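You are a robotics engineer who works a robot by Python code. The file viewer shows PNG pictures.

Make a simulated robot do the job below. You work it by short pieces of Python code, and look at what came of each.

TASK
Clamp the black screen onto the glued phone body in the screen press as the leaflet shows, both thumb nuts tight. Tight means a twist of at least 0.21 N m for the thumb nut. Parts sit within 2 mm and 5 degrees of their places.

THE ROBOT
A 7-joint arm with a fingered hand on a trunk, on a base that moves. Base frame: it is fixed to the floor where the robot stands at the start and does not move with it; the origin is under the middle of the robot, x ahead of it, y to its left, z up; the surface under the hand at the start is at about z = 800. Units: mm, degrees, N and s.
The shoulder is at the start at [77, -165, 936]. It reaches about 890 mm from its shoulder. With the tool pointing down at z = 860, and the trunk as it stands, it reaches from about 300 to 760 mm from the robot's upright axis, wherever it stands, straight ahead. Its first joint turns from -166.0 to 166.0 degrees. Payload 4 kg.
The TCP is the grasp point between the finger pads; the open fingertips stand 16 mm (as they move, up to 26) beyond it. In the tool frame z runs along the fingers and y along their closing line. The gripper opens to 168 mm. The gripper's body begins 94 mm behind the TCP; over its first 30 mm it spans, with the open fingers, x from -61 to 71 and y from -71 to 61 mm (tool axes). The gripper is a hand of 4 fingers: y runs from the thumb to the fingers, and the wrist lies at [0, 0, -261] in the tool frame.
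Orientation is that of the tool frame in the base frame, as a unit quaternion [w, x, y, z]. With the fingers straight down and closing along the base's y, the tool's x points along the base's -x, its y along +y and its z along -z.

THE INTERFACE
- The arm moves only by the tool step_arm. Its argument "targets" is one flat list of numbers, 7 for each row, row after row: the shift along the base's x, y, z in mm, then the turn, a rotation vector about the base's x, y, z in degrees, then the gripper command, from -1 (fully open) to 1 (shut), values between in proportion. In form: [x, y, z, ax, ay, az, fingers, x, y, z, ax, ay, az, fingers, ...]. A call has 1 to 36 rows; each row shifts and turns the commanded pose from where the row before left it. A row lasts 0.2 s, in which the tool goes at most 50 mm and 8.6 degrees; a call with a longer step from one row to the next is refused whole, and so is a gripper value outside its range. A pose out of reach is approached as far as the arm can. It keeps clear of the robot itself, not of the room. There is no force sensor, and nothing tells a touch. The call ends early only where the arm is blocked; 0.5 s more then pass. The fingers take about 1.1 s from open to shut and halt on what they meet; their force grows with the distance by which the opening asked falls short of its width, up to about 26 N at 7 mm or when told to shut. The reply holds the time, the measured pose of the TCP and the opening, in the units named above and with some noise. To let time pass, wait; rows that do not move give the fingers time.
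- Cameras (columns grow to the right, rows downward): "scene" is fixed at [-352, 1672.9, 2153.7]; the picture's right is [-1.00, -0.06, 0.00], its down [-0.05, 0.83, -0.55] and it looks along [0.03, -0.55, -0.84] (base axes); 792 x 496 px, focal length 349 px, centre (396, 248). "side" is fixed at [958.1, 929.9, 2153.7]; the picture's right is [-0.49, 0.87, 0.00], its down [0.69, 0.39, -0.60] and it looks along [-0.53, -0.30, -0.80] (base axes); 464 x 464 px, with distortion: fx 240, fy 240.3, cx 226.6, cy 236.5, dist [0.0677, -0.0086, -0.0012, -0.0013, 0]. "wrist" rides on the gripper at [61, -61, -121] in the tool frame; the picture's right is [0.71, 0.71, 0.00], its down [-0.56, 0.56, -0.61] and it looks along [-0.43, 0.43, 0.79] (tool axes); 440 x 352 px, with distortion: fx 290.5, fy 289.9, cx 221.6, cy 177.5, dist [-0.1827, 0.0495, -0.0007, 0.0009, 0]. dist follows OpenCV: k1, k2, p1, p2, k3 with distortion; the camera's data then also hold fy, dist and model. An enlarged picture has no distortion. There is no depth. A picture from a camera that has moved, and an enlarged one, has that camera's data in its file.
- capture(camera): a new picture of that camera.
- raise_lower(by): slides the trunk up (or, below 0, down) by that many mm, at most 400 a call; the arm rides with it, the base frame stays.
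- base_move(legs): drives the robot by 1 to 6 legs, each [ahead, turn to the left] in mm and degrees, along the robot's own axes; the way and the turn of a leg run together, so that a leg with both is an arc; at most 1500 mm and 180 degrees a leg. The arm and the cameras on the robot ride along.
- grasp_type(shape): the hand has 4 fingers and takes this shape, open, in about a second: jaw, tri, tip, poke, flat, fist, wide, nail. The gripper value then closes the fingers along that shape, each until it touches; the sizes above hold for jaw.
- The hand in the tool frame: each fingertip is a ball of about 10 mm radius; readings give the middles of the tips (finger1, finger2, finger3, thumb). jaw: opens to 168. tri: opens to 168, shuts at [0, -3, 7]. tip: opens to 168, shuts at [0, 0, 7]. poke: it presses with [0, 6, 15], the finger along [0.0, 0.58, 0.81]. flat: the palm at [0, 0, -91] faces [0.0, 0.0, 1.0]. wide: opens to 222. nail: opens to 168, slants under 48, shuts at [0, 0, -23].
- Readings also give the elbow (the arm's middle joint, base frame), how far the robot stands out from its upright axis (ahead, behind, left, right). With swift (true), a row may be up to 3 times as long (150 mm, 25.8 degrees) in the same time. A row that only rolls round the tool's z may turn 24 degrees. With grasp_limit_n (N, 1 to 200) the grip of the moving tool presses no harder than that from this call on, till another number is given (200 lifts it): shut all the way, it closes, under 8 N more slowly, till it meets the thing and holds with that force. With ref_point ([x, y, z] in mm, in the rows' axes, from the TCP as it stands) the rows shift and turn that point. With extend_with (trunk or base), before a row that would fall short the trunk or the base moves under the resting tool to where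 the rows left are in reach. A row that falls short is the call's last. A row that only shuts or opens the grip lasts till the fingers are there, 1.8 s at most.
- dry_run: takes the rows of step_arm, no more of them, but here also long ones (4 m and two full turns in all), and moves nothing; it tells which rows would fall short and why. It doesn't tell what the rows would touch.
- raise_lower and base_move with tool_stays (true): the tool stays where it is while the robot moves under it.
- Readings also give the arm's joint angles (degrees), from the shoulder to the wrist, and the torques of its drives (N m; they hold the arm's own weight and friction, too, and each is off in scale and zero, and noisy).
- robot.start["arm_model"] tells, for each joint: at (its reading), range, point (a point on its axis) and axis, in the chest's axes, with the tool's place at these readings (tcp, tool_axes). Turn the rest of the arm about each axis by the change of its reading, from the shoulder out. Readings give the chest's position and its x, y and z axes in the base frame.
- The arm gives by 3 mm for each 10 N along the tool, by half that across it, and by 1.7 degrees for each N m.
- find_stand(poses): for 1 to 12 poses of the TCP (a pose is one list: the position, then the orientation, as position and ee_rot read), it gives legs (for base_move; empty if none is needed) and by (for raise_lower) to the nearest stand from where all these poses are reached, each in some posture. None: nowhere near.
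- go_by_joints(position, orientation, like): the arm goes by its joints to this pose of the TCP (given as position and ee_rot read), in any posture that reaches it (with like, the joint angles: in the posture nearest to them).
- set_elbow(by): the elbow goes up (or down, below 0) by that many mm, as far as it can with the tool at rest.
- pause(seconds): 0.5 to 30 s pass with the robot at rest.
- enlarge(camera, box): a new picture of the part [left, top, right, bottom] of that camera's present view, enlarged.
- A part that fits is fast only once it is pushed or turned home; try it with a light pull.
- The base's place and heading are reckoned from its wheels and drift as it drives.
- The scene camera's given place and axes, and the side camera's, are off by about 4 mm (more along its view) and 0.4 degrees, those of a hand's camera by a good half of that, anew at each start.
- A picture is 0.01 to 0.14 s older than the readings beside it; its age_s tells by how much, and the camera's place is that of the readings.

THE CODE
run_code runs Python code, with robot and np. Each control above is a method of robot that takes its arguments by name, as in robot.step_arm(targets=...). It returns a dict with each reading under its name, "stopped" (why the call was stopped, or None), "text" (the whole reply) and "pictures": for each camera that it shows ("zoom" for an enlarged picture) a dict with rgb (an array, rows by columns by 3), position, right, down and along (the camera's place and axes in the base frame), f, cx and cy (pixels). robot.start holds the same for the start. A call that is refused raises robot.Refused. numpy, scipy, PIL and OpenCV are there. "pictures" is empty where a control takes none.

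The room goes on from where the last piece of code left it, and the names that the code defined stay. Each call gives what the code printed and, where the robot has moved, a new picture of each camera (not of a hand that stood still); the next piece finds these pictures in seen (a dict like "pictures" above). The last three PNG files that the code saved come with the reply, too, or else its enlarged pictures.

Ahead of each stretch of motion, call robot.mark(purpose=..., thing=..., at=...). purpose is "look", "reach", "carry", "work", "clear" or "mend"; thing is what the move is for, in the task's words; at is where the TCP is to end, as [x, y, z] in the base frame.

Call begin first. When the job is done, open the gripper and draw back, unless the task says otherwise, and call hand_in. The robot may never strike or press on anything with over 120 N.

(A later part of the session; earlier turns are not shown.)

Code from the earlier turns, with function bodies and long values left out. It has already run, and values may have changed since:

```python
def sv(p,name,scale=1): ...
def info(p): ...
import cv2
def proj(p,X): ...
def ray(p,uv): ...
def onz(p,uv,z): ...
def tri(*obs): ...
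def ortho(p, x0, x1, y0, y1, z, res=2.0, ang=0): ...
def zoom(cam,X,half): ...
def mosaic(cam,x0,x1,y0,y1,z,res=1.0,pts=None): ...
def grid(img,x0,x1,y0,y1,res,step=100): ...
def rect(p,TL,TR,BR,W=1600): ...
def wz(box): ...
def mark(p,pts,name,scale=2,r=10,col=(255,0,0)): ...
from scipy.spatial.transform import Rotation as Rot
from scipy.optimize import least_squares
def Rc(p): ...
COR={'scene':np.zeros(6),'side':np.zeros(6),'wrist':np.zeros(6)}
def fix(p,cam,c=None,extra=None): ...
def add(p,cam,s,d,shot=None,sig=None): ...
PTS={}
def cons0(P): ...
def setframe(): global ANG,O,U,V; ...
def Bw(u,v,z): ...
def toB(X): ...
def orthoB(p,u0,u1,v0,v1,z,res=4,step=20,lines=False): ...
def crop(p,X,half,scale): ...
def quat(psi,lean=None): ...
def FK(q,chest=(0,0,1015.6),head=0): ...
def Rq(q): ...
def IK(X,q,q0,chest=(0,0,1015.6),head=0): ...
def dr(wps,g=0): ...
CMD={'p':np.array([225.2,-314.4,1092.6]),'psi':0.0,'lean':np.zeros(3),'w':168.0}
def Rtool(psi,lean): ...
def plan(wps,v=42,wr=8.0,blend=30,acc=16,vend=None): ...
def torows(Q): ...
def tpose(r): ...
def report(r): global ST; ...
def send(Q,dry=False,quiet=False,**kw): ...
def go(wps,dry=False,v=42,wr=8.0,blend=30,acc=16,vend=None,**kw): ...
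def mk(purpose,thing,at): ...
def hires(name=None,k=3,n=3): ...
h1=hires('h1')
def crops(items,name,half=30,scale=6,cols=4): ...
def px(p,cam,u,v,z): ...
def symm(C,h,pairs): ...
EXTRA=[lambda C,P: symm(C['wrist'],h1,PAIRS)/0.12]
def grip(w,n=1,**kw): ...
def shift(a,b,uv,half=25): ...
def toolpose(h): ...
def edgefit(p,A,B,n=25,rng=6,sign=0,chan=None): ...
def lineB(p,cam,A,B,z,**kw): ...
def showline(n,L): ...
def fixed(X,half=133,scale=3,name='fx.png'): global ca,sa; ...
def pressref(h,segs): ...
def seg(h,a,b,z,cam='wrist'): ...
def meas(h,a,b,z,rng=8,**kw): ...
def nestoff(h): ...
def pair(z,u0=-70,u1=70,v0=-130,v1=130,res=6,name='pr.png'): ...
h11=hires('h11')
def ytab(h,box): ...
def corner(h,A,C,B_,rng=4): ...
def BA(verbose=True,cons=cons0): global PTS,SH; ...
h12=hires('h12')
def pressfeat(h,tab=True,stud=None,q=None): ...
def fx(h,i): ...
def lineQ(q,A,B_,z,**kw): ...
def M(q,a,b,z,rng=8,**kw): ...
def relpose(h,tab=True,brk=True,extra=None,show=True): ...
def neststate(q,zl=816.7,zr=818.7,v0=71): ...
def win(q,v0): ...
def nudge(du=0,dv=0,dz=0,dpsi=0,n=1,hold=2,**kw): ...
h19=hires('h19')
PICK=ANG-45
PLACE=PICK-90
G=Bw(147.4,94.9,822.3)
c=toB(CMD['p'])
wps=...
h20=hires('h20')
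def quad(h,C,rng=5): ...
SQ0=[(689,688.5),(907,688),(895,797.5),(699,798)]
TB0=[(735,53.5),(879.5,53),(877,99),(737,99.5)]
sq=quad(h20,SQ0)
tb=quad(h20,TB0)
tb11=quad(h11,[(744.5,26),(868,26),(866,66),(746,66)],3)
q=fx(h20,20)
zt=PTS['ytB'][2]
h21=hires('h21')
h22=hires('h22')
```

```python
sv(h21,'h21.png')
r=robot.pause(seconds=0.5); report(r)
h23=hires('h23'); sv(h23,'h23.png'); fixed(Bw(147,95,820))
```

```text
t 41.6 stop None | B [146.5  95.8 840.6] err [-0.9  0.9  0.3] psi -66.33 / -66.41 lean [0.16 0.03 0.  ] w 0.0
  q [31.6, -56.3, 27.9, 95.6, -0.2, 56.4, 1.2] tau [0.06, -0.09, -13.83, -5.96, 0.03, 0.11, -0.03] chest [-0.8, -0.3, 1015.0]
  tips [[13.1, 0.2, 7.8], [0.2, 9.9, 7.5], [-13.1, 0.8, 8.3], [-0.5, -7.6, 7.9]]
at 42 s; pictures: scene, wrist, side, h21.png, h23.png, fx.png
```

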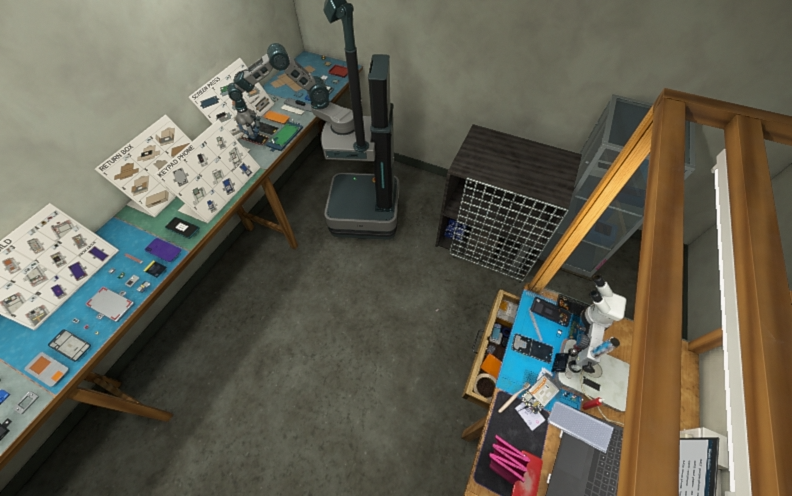

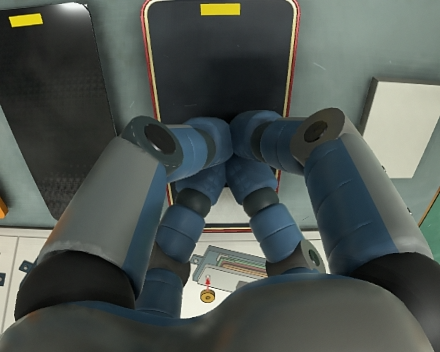

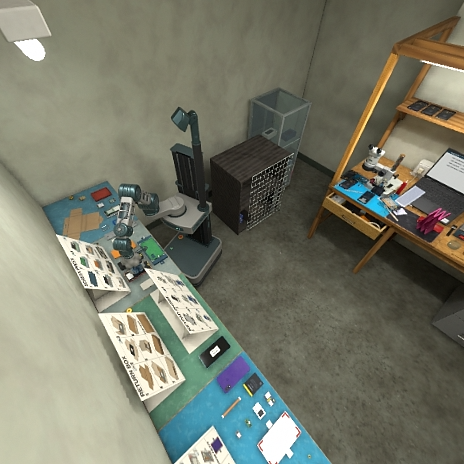

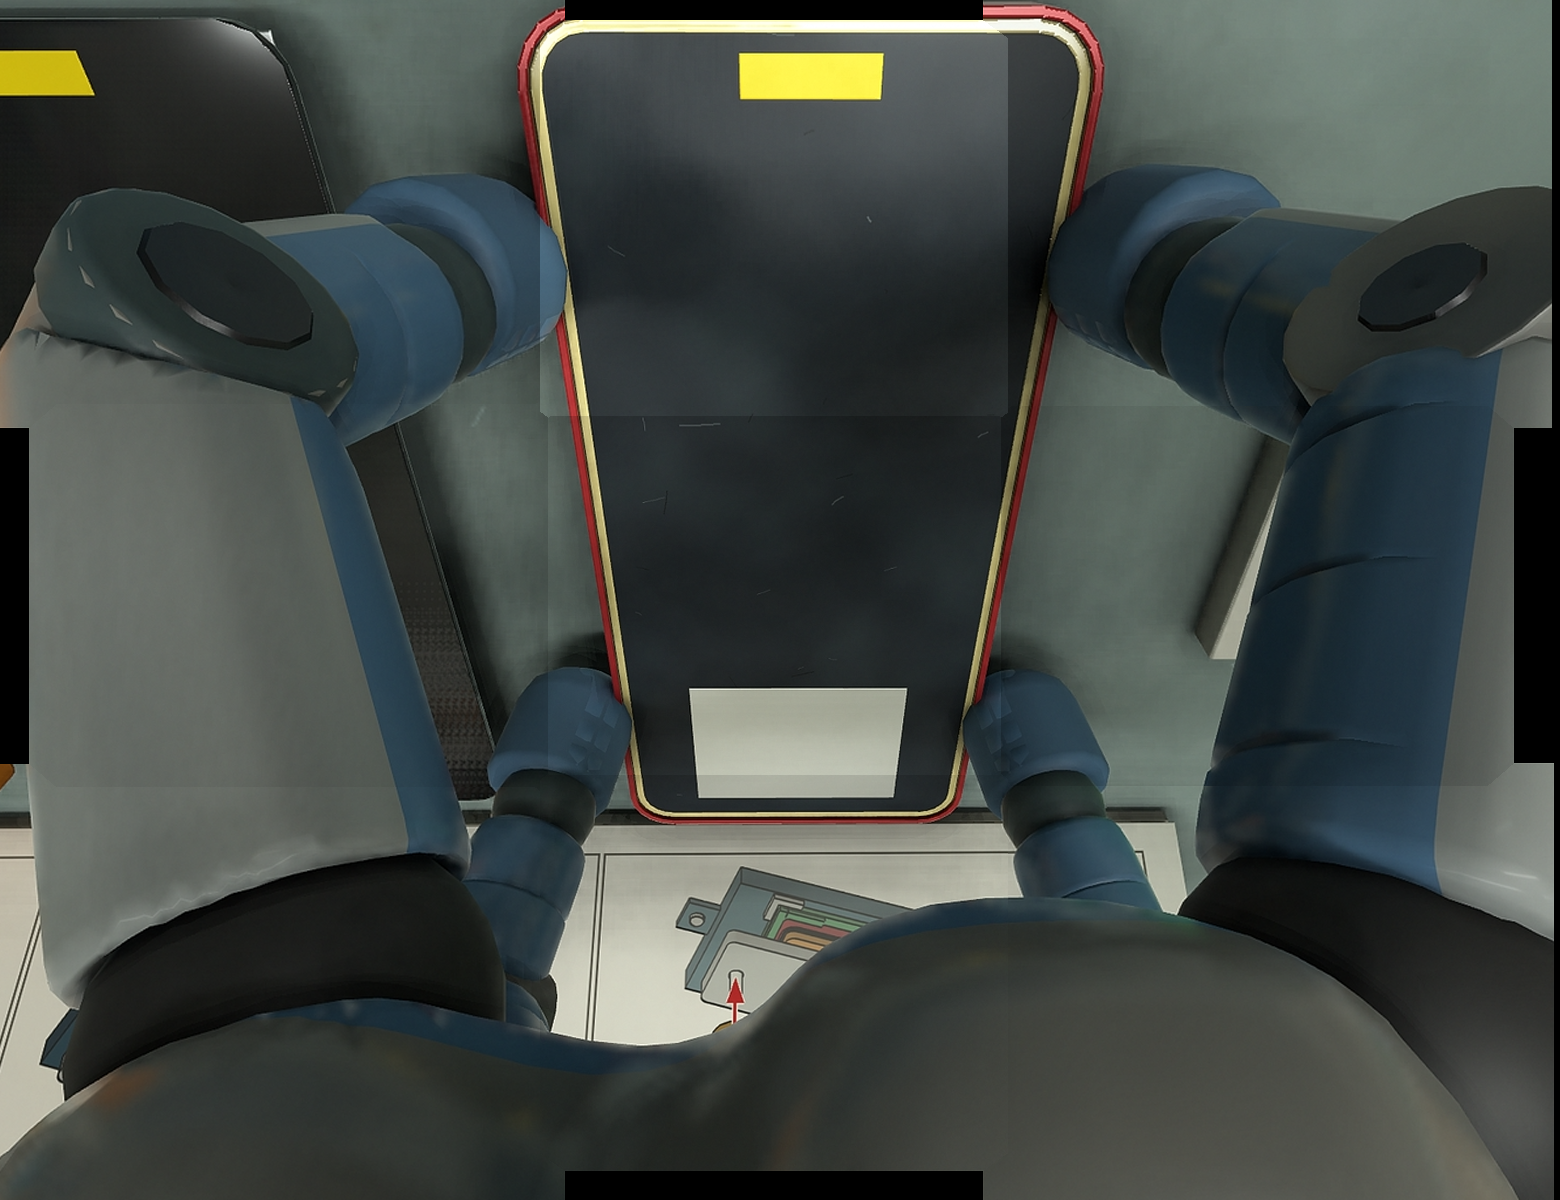

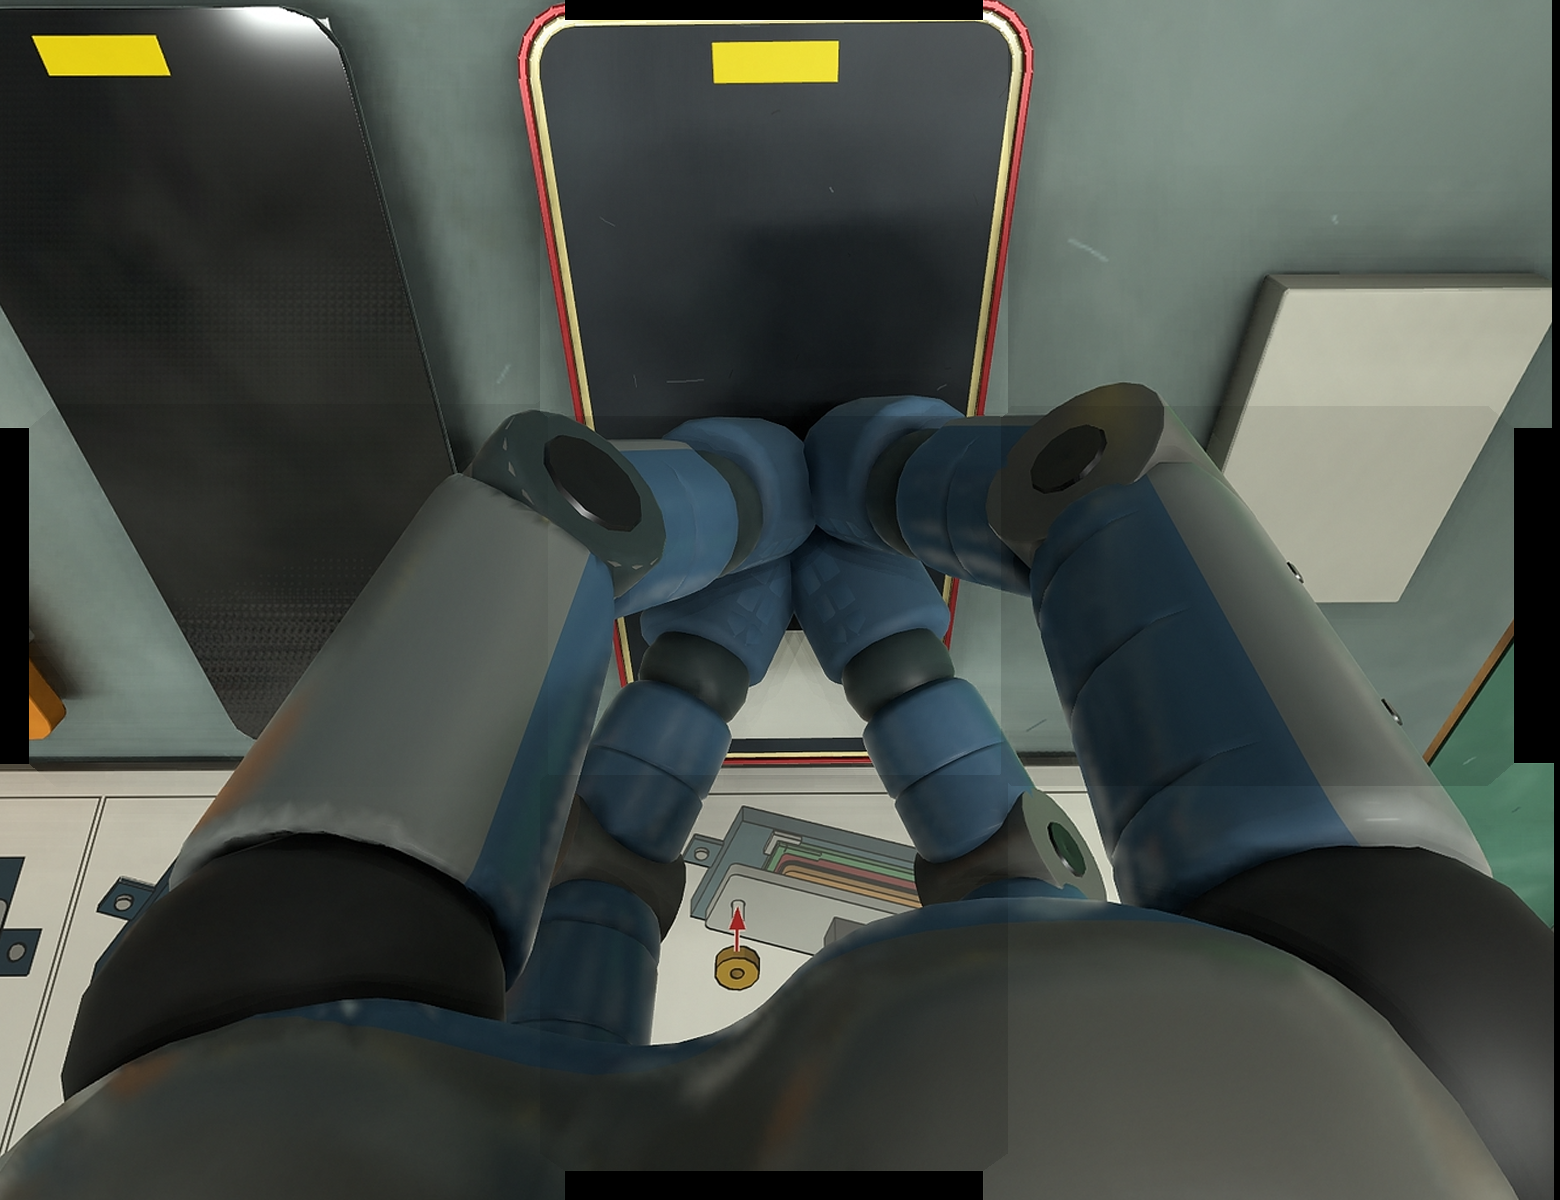

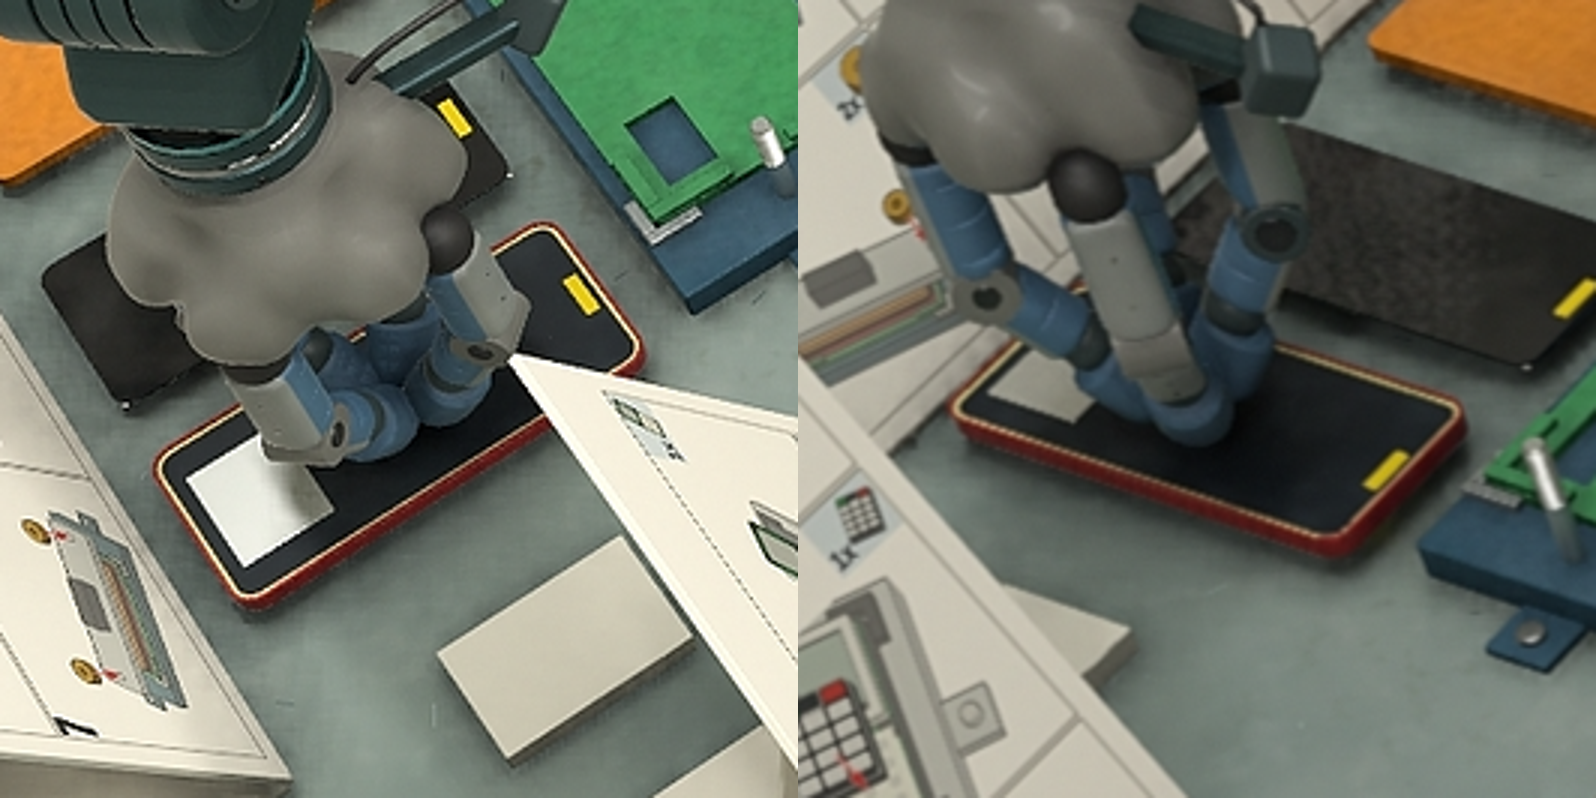

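```python
q=fx(h20,20); zt=PTS['ytB'][2]
BODYC=np.array([147.3,95.15])
BM=np.array([toB(onz(q,uv,zt)) for uv in np.r_[sq,tb]])-[*BODYC,zt]   # model: x along the length (tab at -x), y across, z from the inner face
print(BM.round(2))
def pnp(q,model,uv,x0,flat=False,sig=None):
    """pose of a part in the bench frame: u,v,z, yaw,pitch,roll"""
    def pts(x):
        R=Rot.from_euler('ZYX',x[3:],degrees=True).as_matrix(); B_=model@R.T+x[:3]
        return O+B_[:,:1]*U+B_[:,1:2]*V+B_[:,2:]*[0,0,1]
    x0=np.array(x0,float); s=np.array(sig if sig is not None else ([50,50,.02,50,.005,.005] if flat else [50,50,20,50,5,1.0]))
    f=lambda x: np.r_[(proj(q,pts(x))-uv).ravel()/.5,(x-x0)/s]
    r_=least_squares(f,x0,loss='soft_l1'); return r_.x,np.sqrt(np.mean(r_.fun[:-6]**2))*.5,pts
mk('mend','phone body',Bw(147,93,820))
r=grip(124,grasp_limit_n=24)
h24=hires('h24'); sv(h24,'h24.png')
def bodyfeat(h,q,x0,rng=14):
    R=Rot.from_euler('ZYX',x0[3:],degrees=True).as_matrix(); B_=BM@R.T+x0[:3]; uv=proj(q,[Bw(*b) for b in B_])
    c=ytab(h,(int(uv[4:,0].mean())-130,20,int(uv[4:,0].mean())+130,int(uv[4:,1].mean())+70)); t=quad(h,uv[4:]-uv[4:].mean(0)+c,4)
    s=quad(h,quad(h,uv[:4],rng),3); return np.r_[s,t]
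q=fix(h24,'wrist'); x0=np.array([147.3,92.5,zt,1,0,0]); uv=bodyfeat(h24,q,x0)
x,e,_=pnp(q,BM,uv,x0,flat=True); print(x.round(2),e); print(pnp(q,BM,uv,x0)[:2])
print('tab S',toB(onz(q,ytab(h24,(5,10,230,100)),PTS['ytS'][2]))-toB(PTS['ytS']),'tool',toB(toolpose(h24)[0]),'cmd',toB(CMD['p']))
```

```text
[[ 36.15 -21.77   0.  ]
 [ 35.96  22.13   0.  ]
 [ 69.91  22.18   0.  ]
 [ 69.8  -21.6    0.  ]
 [-72.51  -8.89   0.  ]
 [-72.49   9.05   0.  ]
 [-67.52   9.07   0.  ]
 [-67.44  -8.9    0.  ]]
t 42.7 stop None | B [146.5  95.9 840.6] err [-0.9  1.   0.3] psi -66.33 / -66.41 lean [0.16 0.03 0.  ] w 124.1
  q [31.6, -56.3, 27.9, 95.6, -0.2, 56.4, 1.2] tau [-0.05, 0.04, -13.75, -5.8, 0.03, 0.09, -0.04] chest [-0.8, -0.3, 1015.0]
  tips [[72.9, -0.2, 6.1], [0.5, 70.9, 6.7], [-70.6, 0.3, 5.0], [-0.3, -71.3, 7.2]]
[ 1.4831e+02  9.1470e+01  8.1284e+02  5.4000e-01 -0.0000e+00  0.0000e+00] 1.7155126993020489
(array([ 1.48198819e+02,  9.14582998e+01,  8.13867748e+02,  5.24732637e-01,
       -2.18100675e-01,  2.62797947e-01]), np.float64(0.19291995287645675))
tab S [ 0.52466596 -0.82218349  0.        ] tool [146.6506188   94.61070102 841.11362189] cmd [147.41720868  94.91922616 840.3       ]
at 43 s; pictures: scene, wrist, side, h24.png
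```

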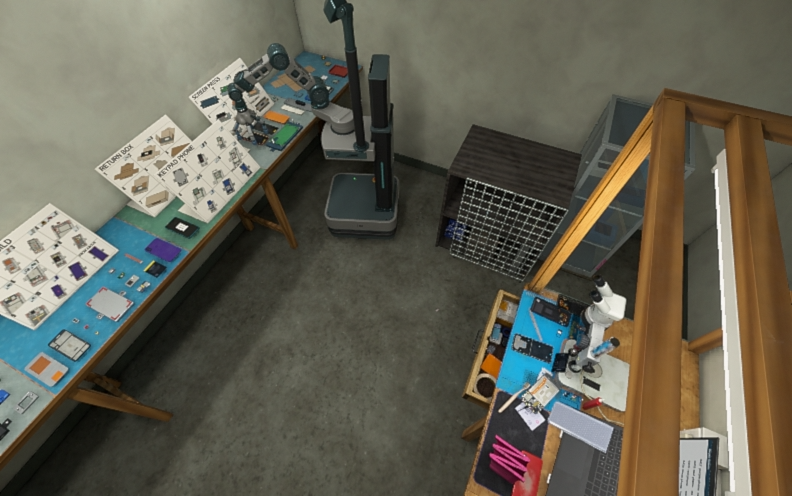

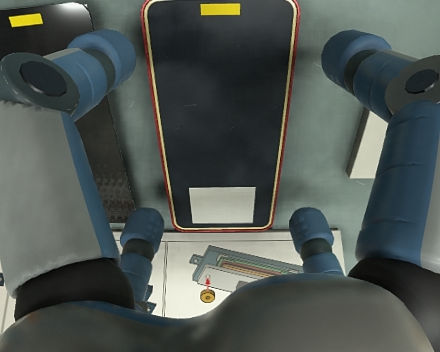

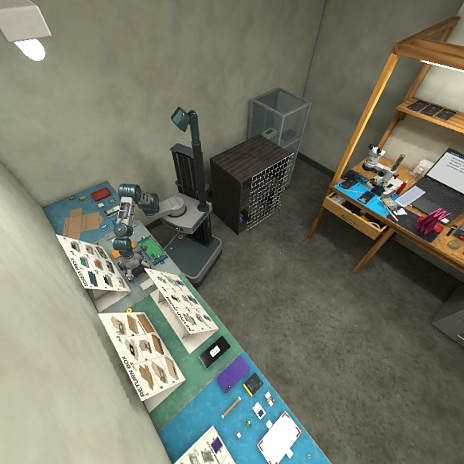

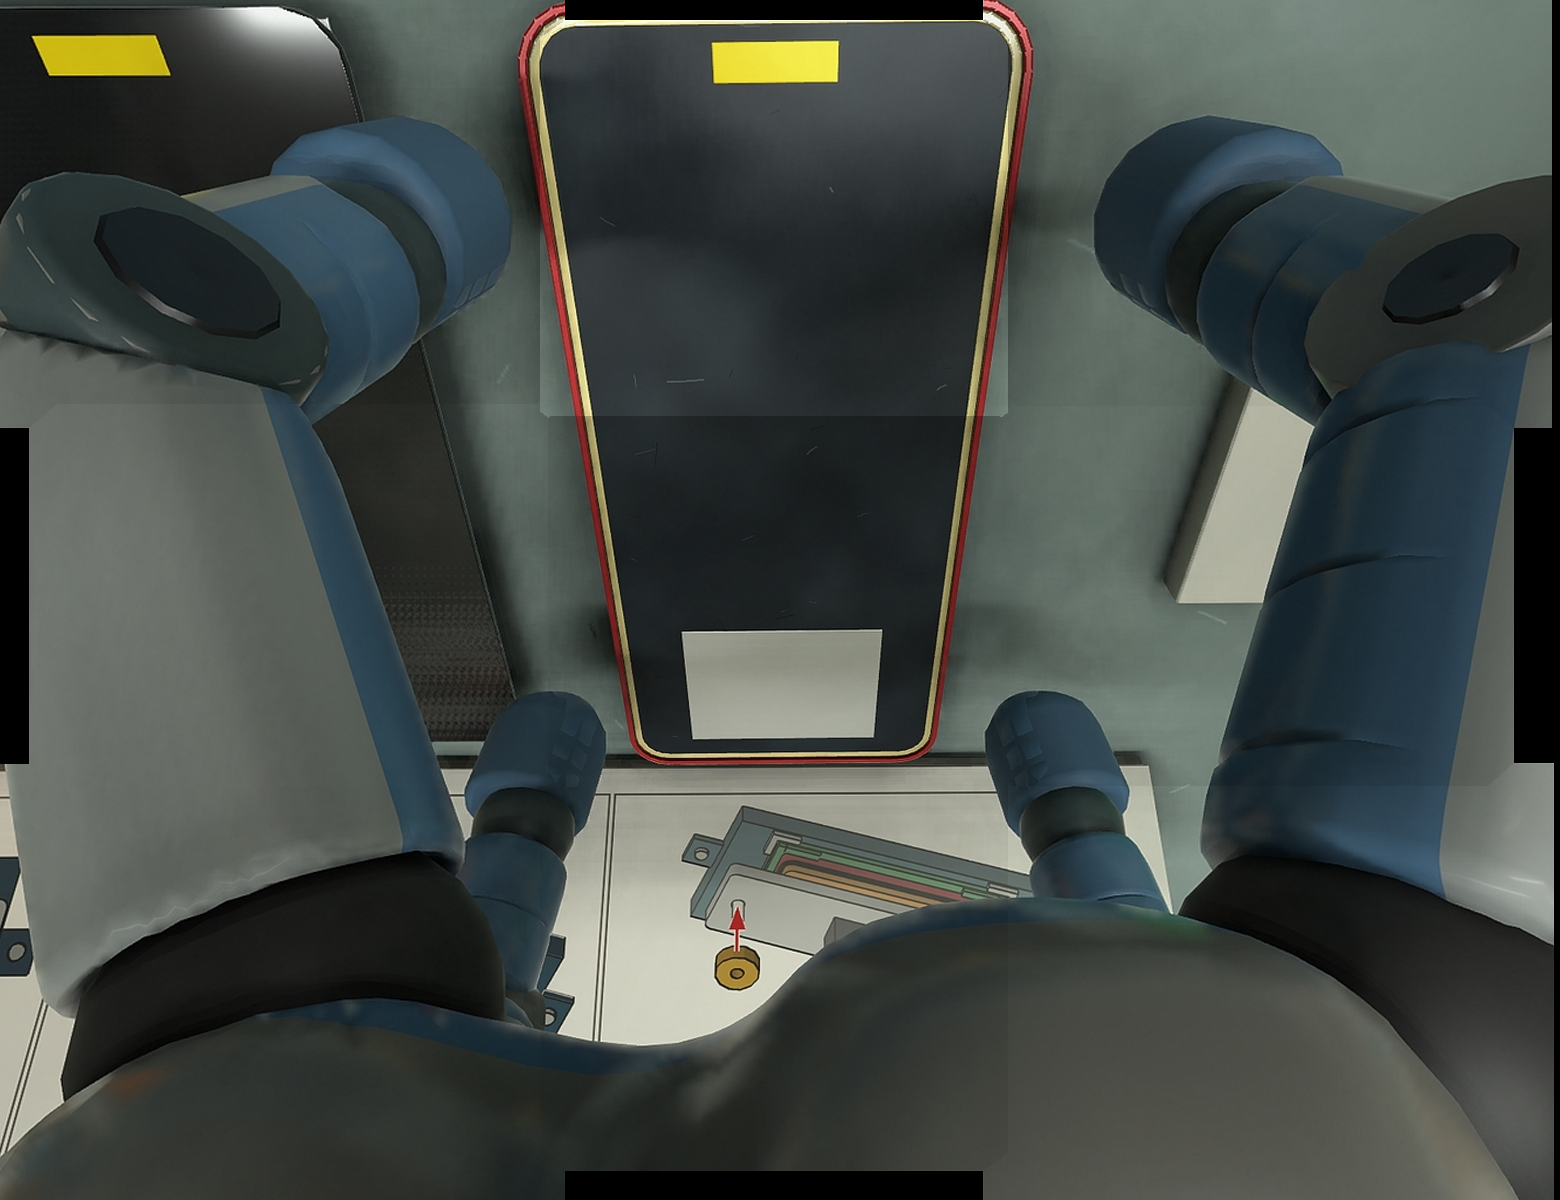

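```python
G=Bw(148.3,92.0,820.3)
mk('reach','phone body',G)
r=go([dict(p=G+[0,0,13],psi=PICK+0.5,w=121,blend=3),dict(p=G)],v=8,acc=5,vend=4)
def bodyrel(h,x0=None):
    """body pose against the tool, in bench axes"""
    q=fix(h,'wrist'); tp=toB(toolpose(h)[0]); yaw=float(h['cmd']['psi'])-PICK
    x0=np.array([tp[0],tp[1],tp[2]-7,yaw,0,0]) if x0 is None else x0
    uv=bodyfeat(h,q,x0); x,e,_=pnp(q,BM,uv,x0); h['uv']=uv
    print('body-tool',(x[:3]-tp).round(2),'ypr',x[3:].round(2),'rms',round(e,2),'tool',tp.round(2)); return x
h25=hires('h25'); bodyrel(h25)
r=grip(0,grasp_limit_n=24)
h26=hires('h26'); bodyrel(h26); sv(h26,'h26.png')
```

```text
t 44.0 stop None | B [146.4  93.1 820.3] err [-1.9  1.1  0. ] psi -65.92 / -65.91 lean [0.16 0.03 0.  ] w 120.7
  q [31.9, -56.5, 29.9, 96.9, -0.1, 53.1, 0.5] tau [0.36, -0.49, -14.16, -5.55, 0.03, 0.0, 0.01] chest [-0.8, -0.3, 1015.0]
  tips [[70.3, 0.1, 6.9], [-0.9, 69.2, 6.9], [-70.0, -0.1, 7.4], [-0.6, -69.7, 7.7]]
body-tool [ 0.95 -0.9  -6.8 ] ypr [0.46 0.03 0.15] rms 0.35 tool [146.16  91.29 819.5 ]
t 44.9 stop None | B [146.5  93.2 820.3] err [-1.8  1.2  0. ] psi -65.92 / -65.91 lean [0.16 0.03 0.  ] w 106.7
  q [31.9, -56.5, 29.9, 96.9, -0.1, 53.0, 0.5] tau [-0.25, -0.13, -14.12, -5.81, 0.05, 0.04, -0.03] chest [-0.7, -0.3, 1015.0]
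  tips [[64.2, 0.1, 7.5], [0.2, 63.3, 7.5], [-62.7, 0.5, 6.3], [0.1, -61.7, 6.9]]
body-tool [ 0.84  0.34 -6.77] ypr [-0.02  0.07  0.  ] rms 0.16 tool [146.12  91.29 819.53]
at 45 s; pictures: scene, wrist, side, h26.png
```

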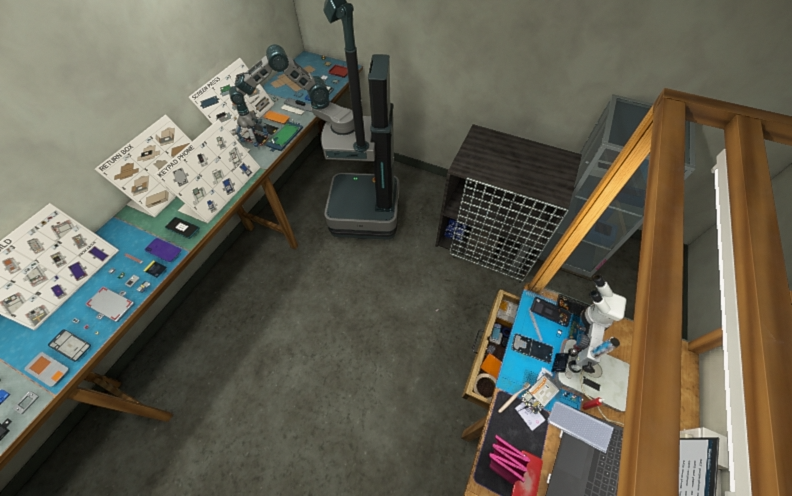

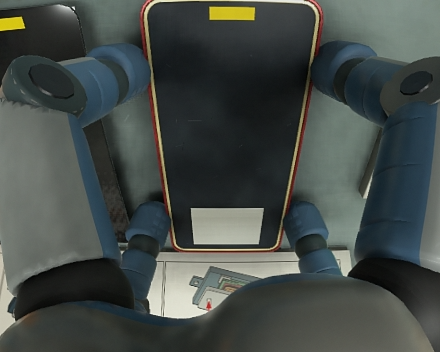

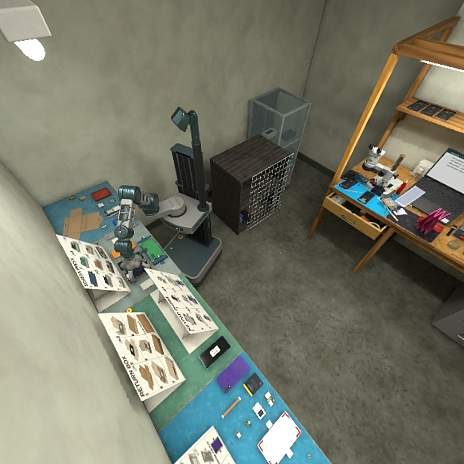

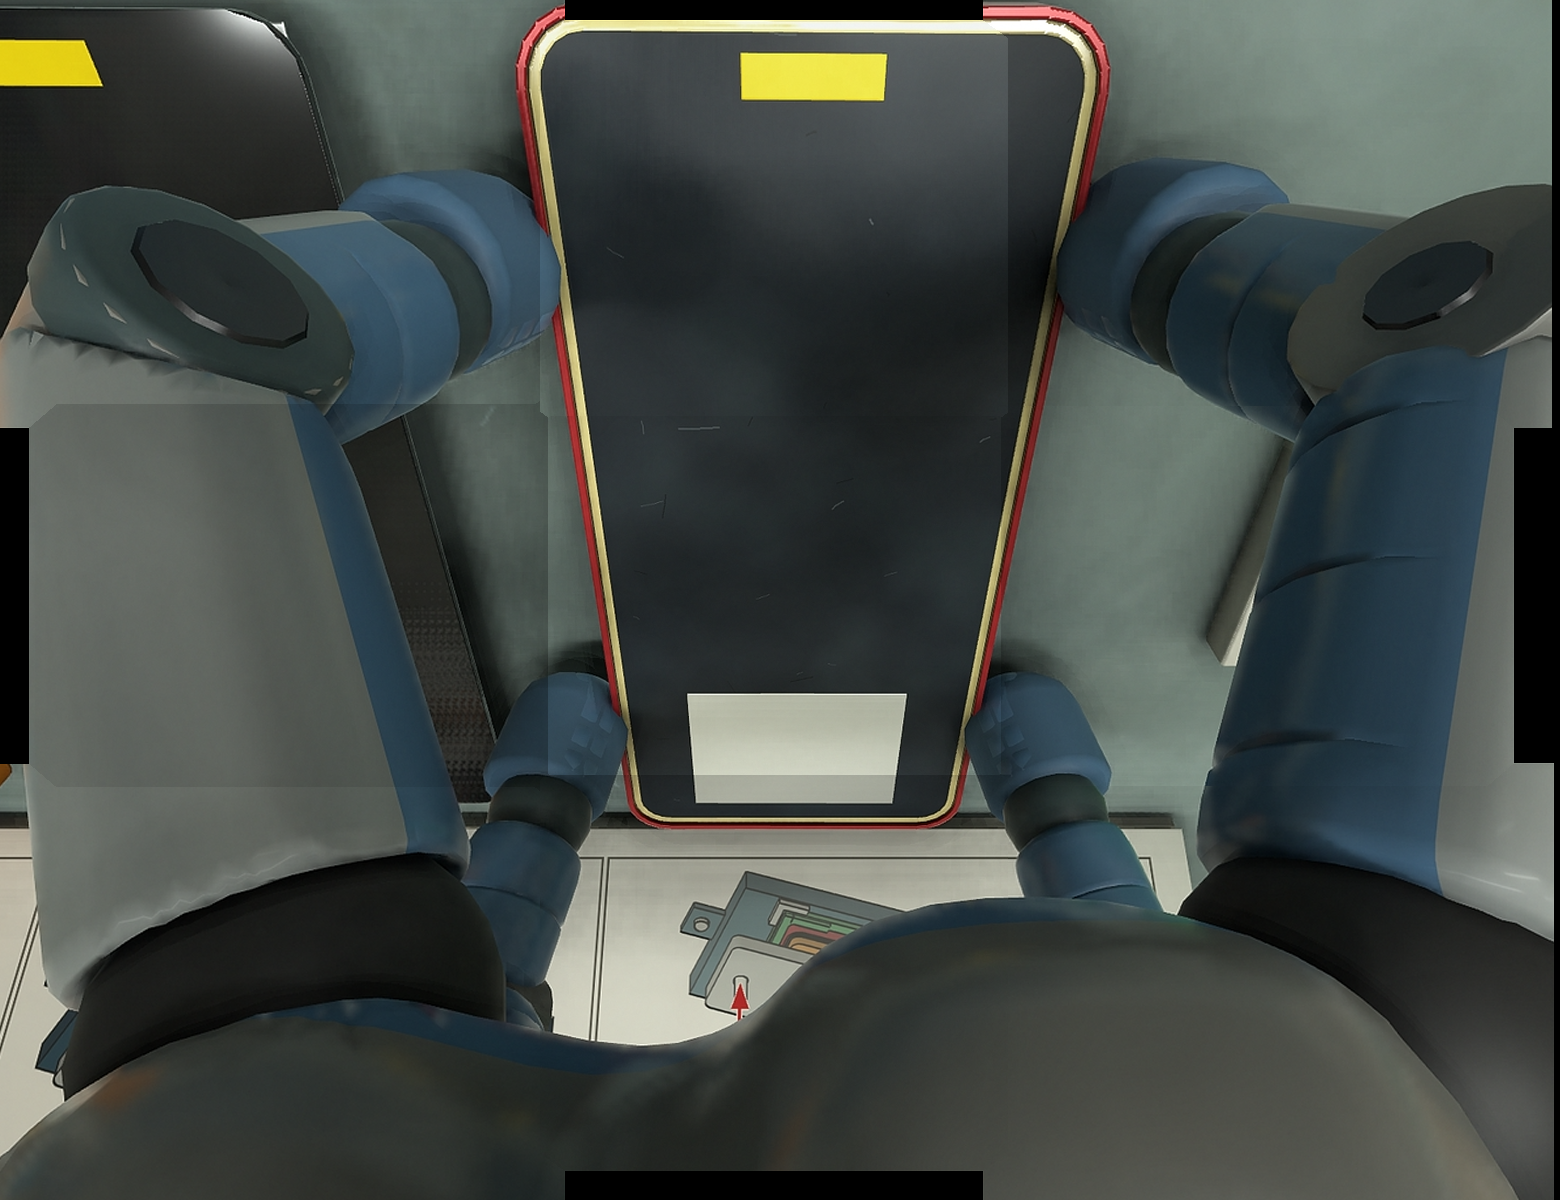

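```python
mk('carry','phone body',Bw(0,0,845))
r=nudge(dz=4.5,n=3,hold=2)
h27=hires('h27'); bodyrel(h27); sv(h27,'h27.png')
```

```text
t 46.0 stop None | B [147.8  92.8 825.1] err [-0.5  0.8  0.3] psi -65.92 / -65.91 lean [ 0.1  -0.06  0.  ] w 101.7
  q [31.9, -56.3, 29.4, 96.8, -0.1, 53.7, 0.4] tau [-0.16, 0.01, -14.39, -6.09, 0.02, 0.11, -0.04] chest [-0.7, -0.3, 1015.0]
  tips [[61.5, 0.4, 7.6], [-0.1, 60.8, 6.8], [-60.9, -0.6, 6.6], [0.4, -60.0, 5.6]]
body-tool [ 0.84  0.61 -6.47] ypr [-0.05  0.38 -0.2 ] rms 0.22 tool [146.83  92.2  823.53]
at 46 s; pictures: scene, wrist, side, h27.png
```

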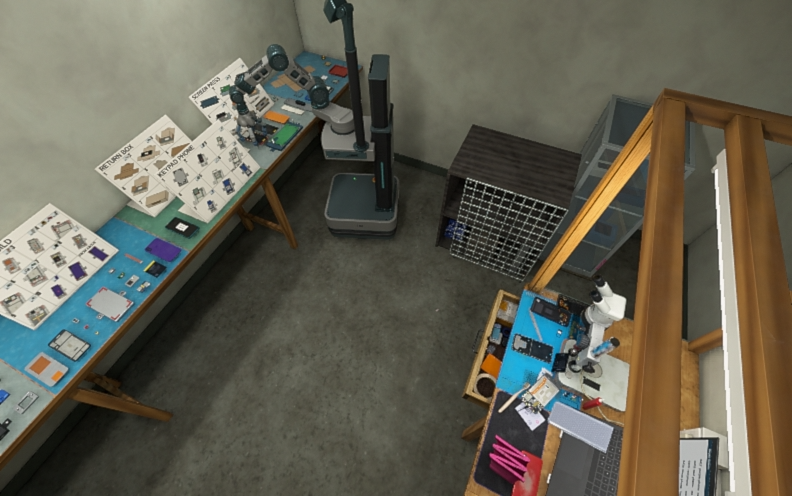

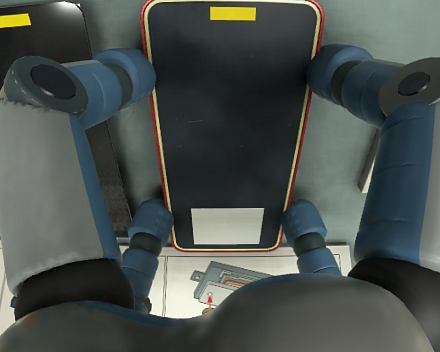

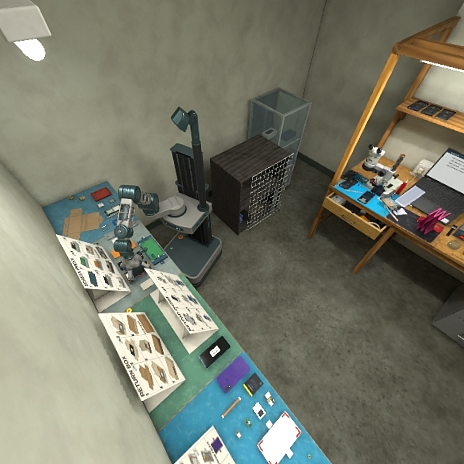

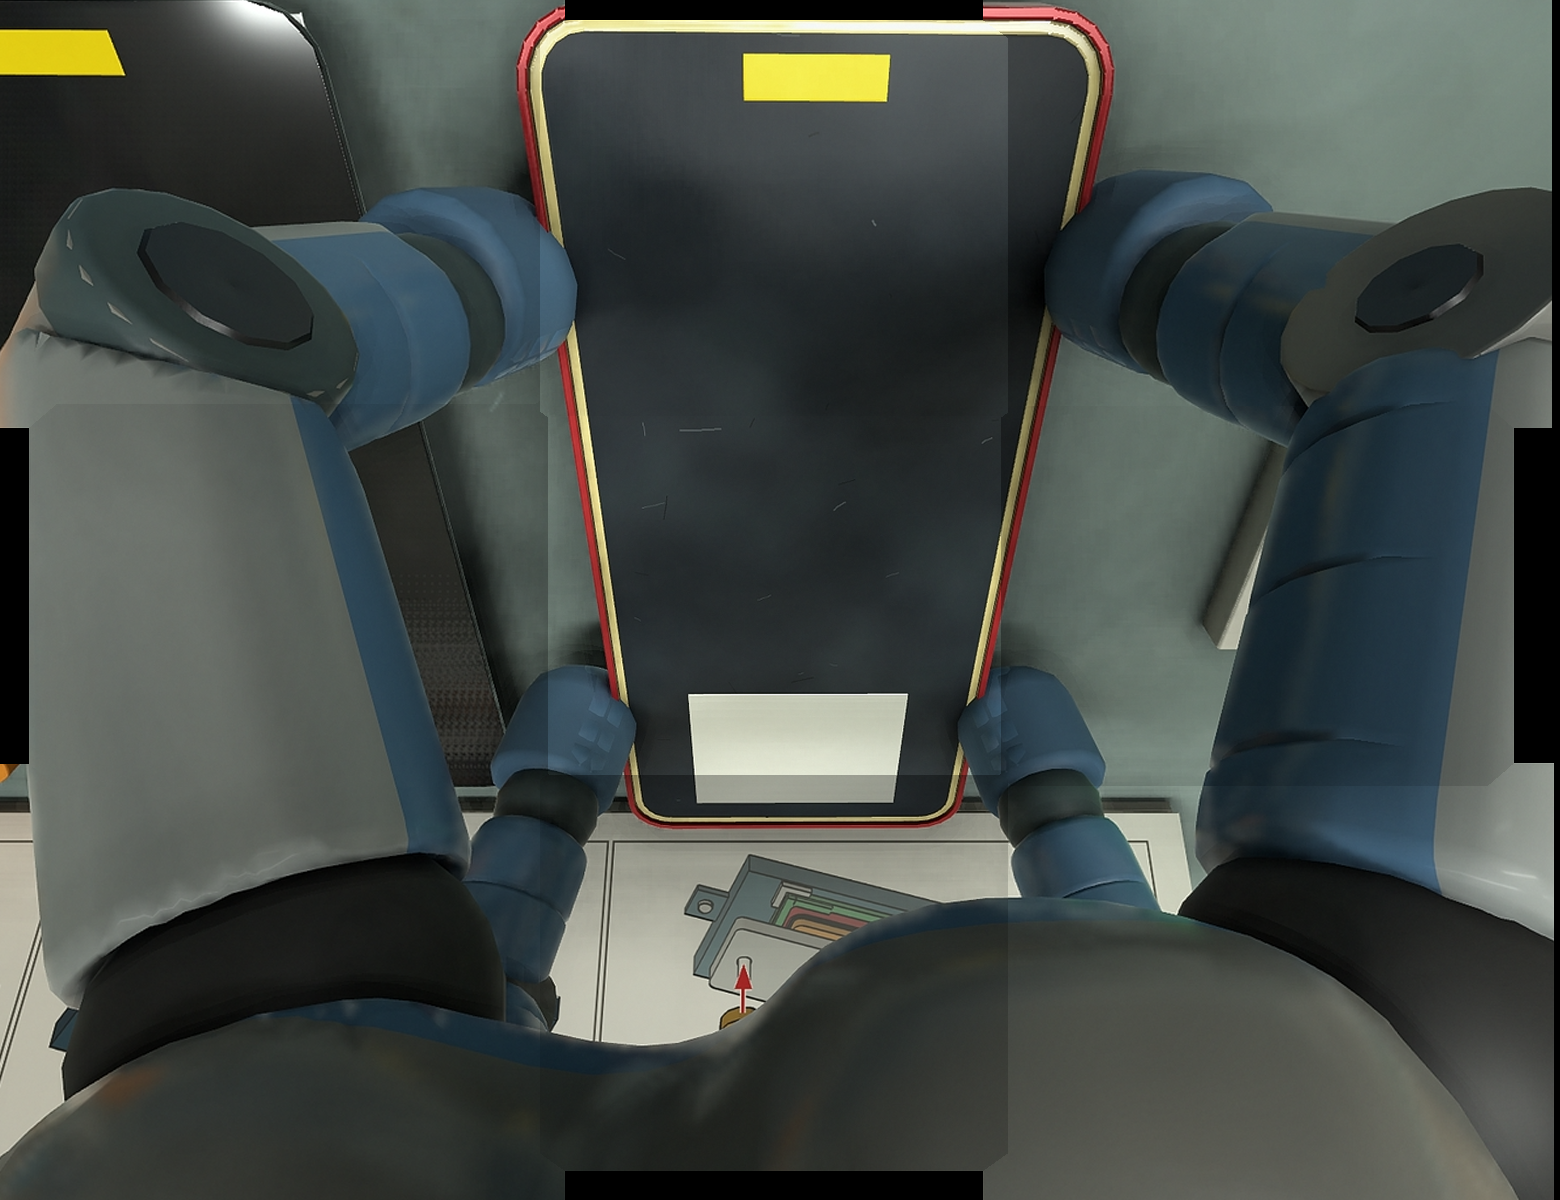

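```python
r=robot.pause(seconds=1.0); report(r)
h28=hires('h28'); bodyrel(h28); sv(h28,'h28.png')
for uv in [(565,290),(1055,280),(625,720),(968,720)]: print(uv,shift(h27,h28,uv,14))
```

```text
t 47.0 stop None | B [147.8  92.7 824.9] err [-0.5  0.7  0.1] psi -65.92 / -65.91 lean [0.16 0.03 0.  ] w 101.7
  q [31.9, -56.3, 29.4, 96.8, -0.1, 53.7, 0.4] tau [-0.03, -0.09, -14.62, -6.05, 0.05, 0.1, -0.04] chest [-0.7, -0.2, 1015.0]
  tips [[61.5, 0.4, 7.6], [-0.1, 60.8, 6.8], [-60.9, -0.6, 6.6], [0.4, -60.0, 5.6]]
body-tool [ 0.82  0.6  -6.41] ypr [-0.05  0.44 -0.16] rms 0.24 tool [146.8   92.16 823.41]
(565, 290) [0.04 0.02]
(1055, 280) [-0.01  0.17]
(625, 720) [0.02 0.1 ]
(968, 720) [0.01 0.31]
at 47 s; pictures: scene, wrist, side, h28.png
```

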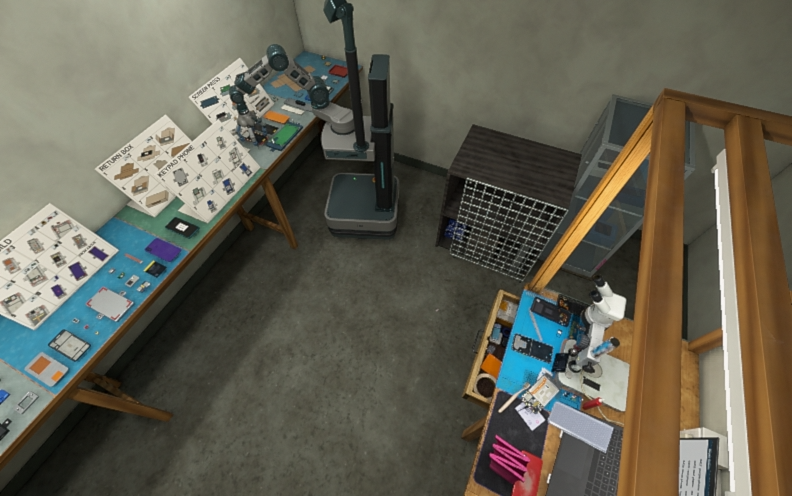

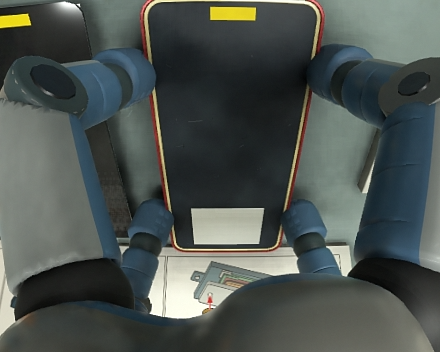

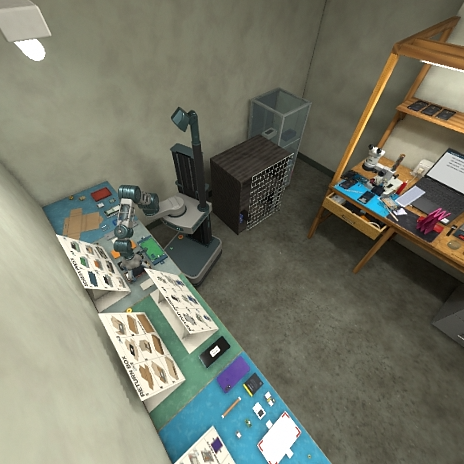

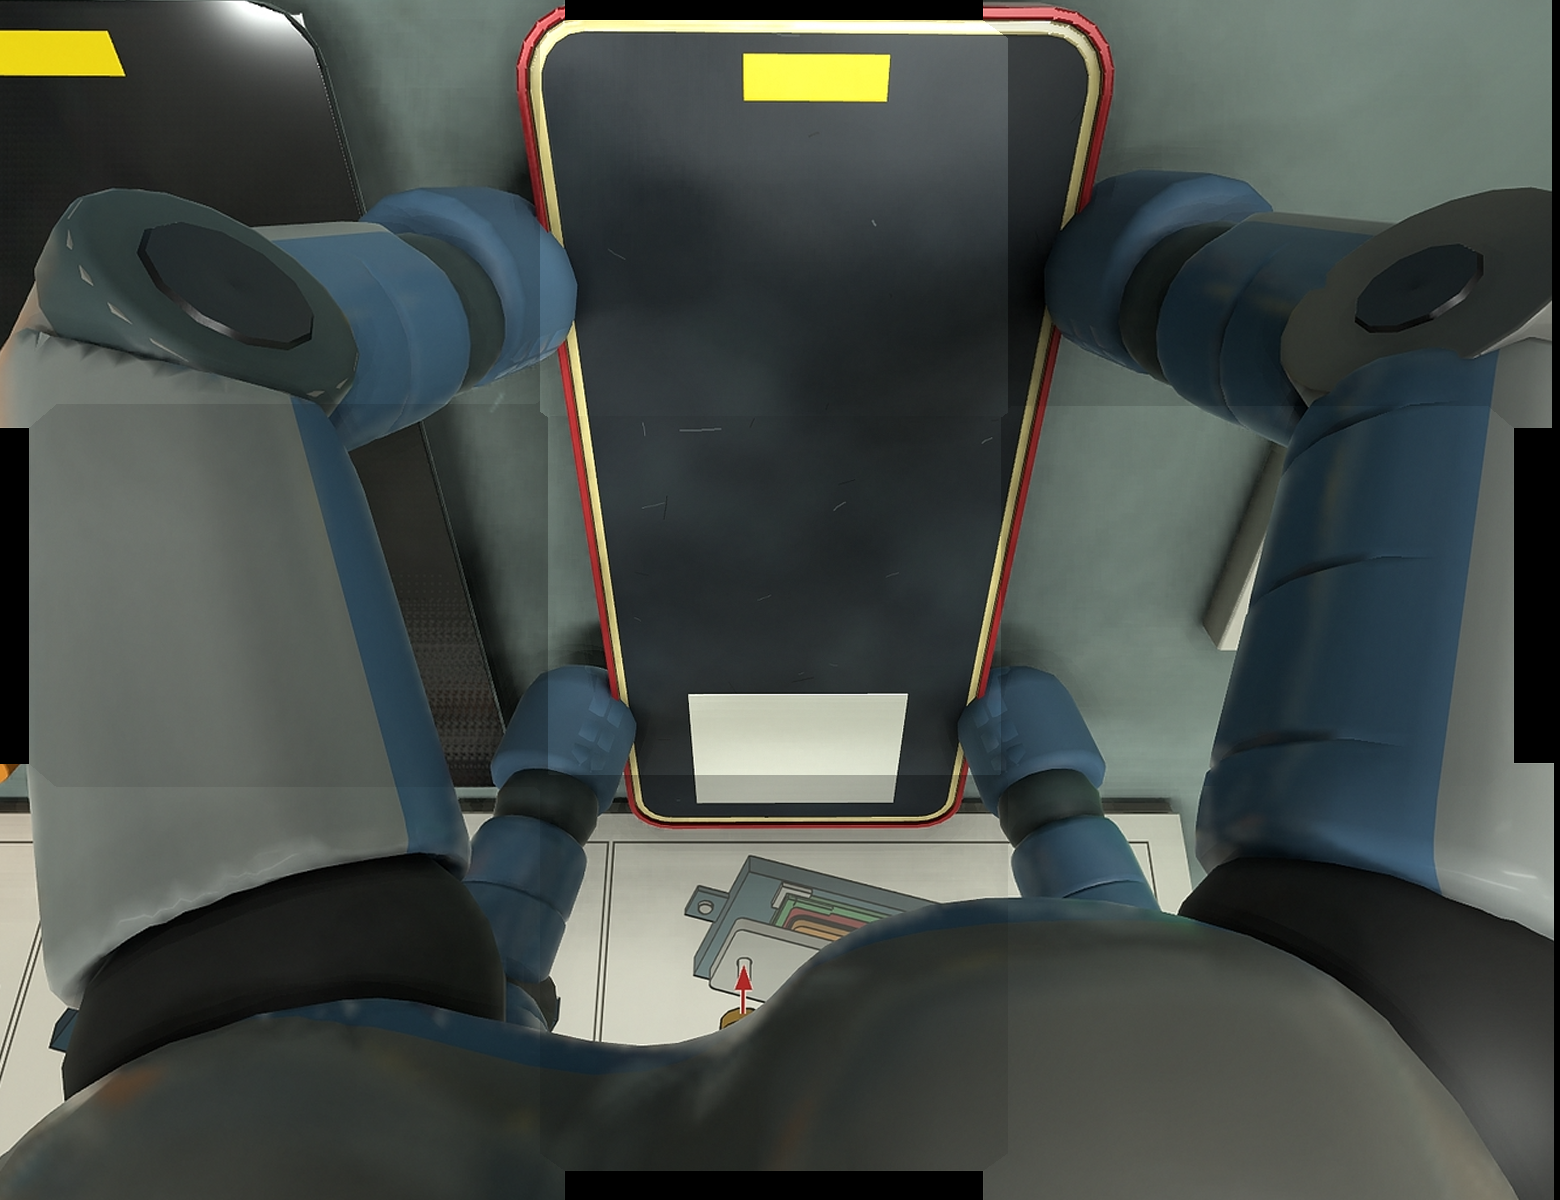

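```python
T=Bw(0.3,-0.3,838)
mk('carry','phone body',T)
c=toB(CMD['p'])
wps=[dict(p=Bw(c[0],c[1],890),blend=30),dict(p=Bw(0.3,-0.3,890),psi=PLACE+0.55,blend=16),dict(p=T)]
Q=plan(wps,v=36,acc=9,vend=4); print(np.round([np.r_[toB(q[:3]),q[3]] for q in Q],0).tolist())
r=send(np.r_[Q,Q[-1:]])
h29=hires('h29'); sv(h29,'h29.png'); q=relpose(h29)
def bodypose(h):
    q=h['q']; tp=h['tool']; x0=np.array([tp[0]+.6,tp[1]-.8,tp[2]-6.5,float(h['cmd']['psi'])-PICK-0.55,0,0])
    uv=bodyfeat(h,q,x0,8); x,e,_=pnp(q,BM,uv,x0); h['uv']=uv
    print('body',x[:3].round(2),'yaw',round(x[3]+90,2),'pitch,roll',x[4:].round(2),'rms',round(e,2),'rel',(x[:3]-tp).round(2)); return x
x=bodypose(h29)
```

```text
[[148.0, 92.0, 825.0, -66.0], [148.0, 92.0, 834.0, -66.0], [148.0, 92.0, 851.0, -66.0], [145.0, 90.0, 877.0, -68.0], [133.0, 82.0, 889.0, -75.0], [120.0, 74.0, 890.0, -83.0], [107.0, 66.0, 890.0, -91.0], [94.0, 58.0, 890.0, -99.0], [81.0, 50.0, 890.0, -107.0], [69.0, 42.0, 890.0, -114.0], [56.0, 34.0, 890.0, -122.0], [43.0, 26.0, 890.0, -130.0], [30.0, 18.0, 890.0, -138.0], [17.0, 10.0, 890.0, -146.0], [5.0, 3.0, 887.0, -153.0], [0.0, -0.0, 866.0, -156.0], [0.0, -0.0, 850.0, -156.0], [0.0, -0.0, 842.0, -156.0], [0.0, -0.0, 838.0, -156.0]]
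t 51.3 stop None | B [  1.3  -1.4 837.8] err [ 1.  -1.1 -0.2] psi -155.65 / -155.86 lean [-0.11 -0.02  0.  ] w 101.6
  q [35.3, -70.5, -1.1, 136.7, 0.2, 44.4, 100.5] tau [0.18, -0.1, -7.88, -5.63, 0.06, 0.06, -0.02] chest [0.6, -0.5, 1015.9]
  tips [[61.5, 0.4, 7.6], [-0.1, 60.8, 6.8], [-60.0, -0.2, 6.5], [-0.3, -58.4, 5.7]]
shot fix [ 0.68 -0.32 -0.81  0.02 -0.02  0.  ] res {'bRN': np.float64(2.4), 'bRF': np.float64(0.7), 'ytS': np.float64(0.3), 'kN': np.float64(0.3), 'kF': np.float64(0.3)} tool [ 6.8000e-01 -6.6000e-01  8.3698e+02] cmd [ 3.00e-01 -3.00e-01  8.38e+02]
body [  1.33  -1.25 830.45] yaw 0.26 pitch,roll [ 0.32 -0.3 ] rms 0.38 rel [ 0.65 -0.59 -6.53]
at 51 s; pictures: scene, wrist, side, h29.png
```

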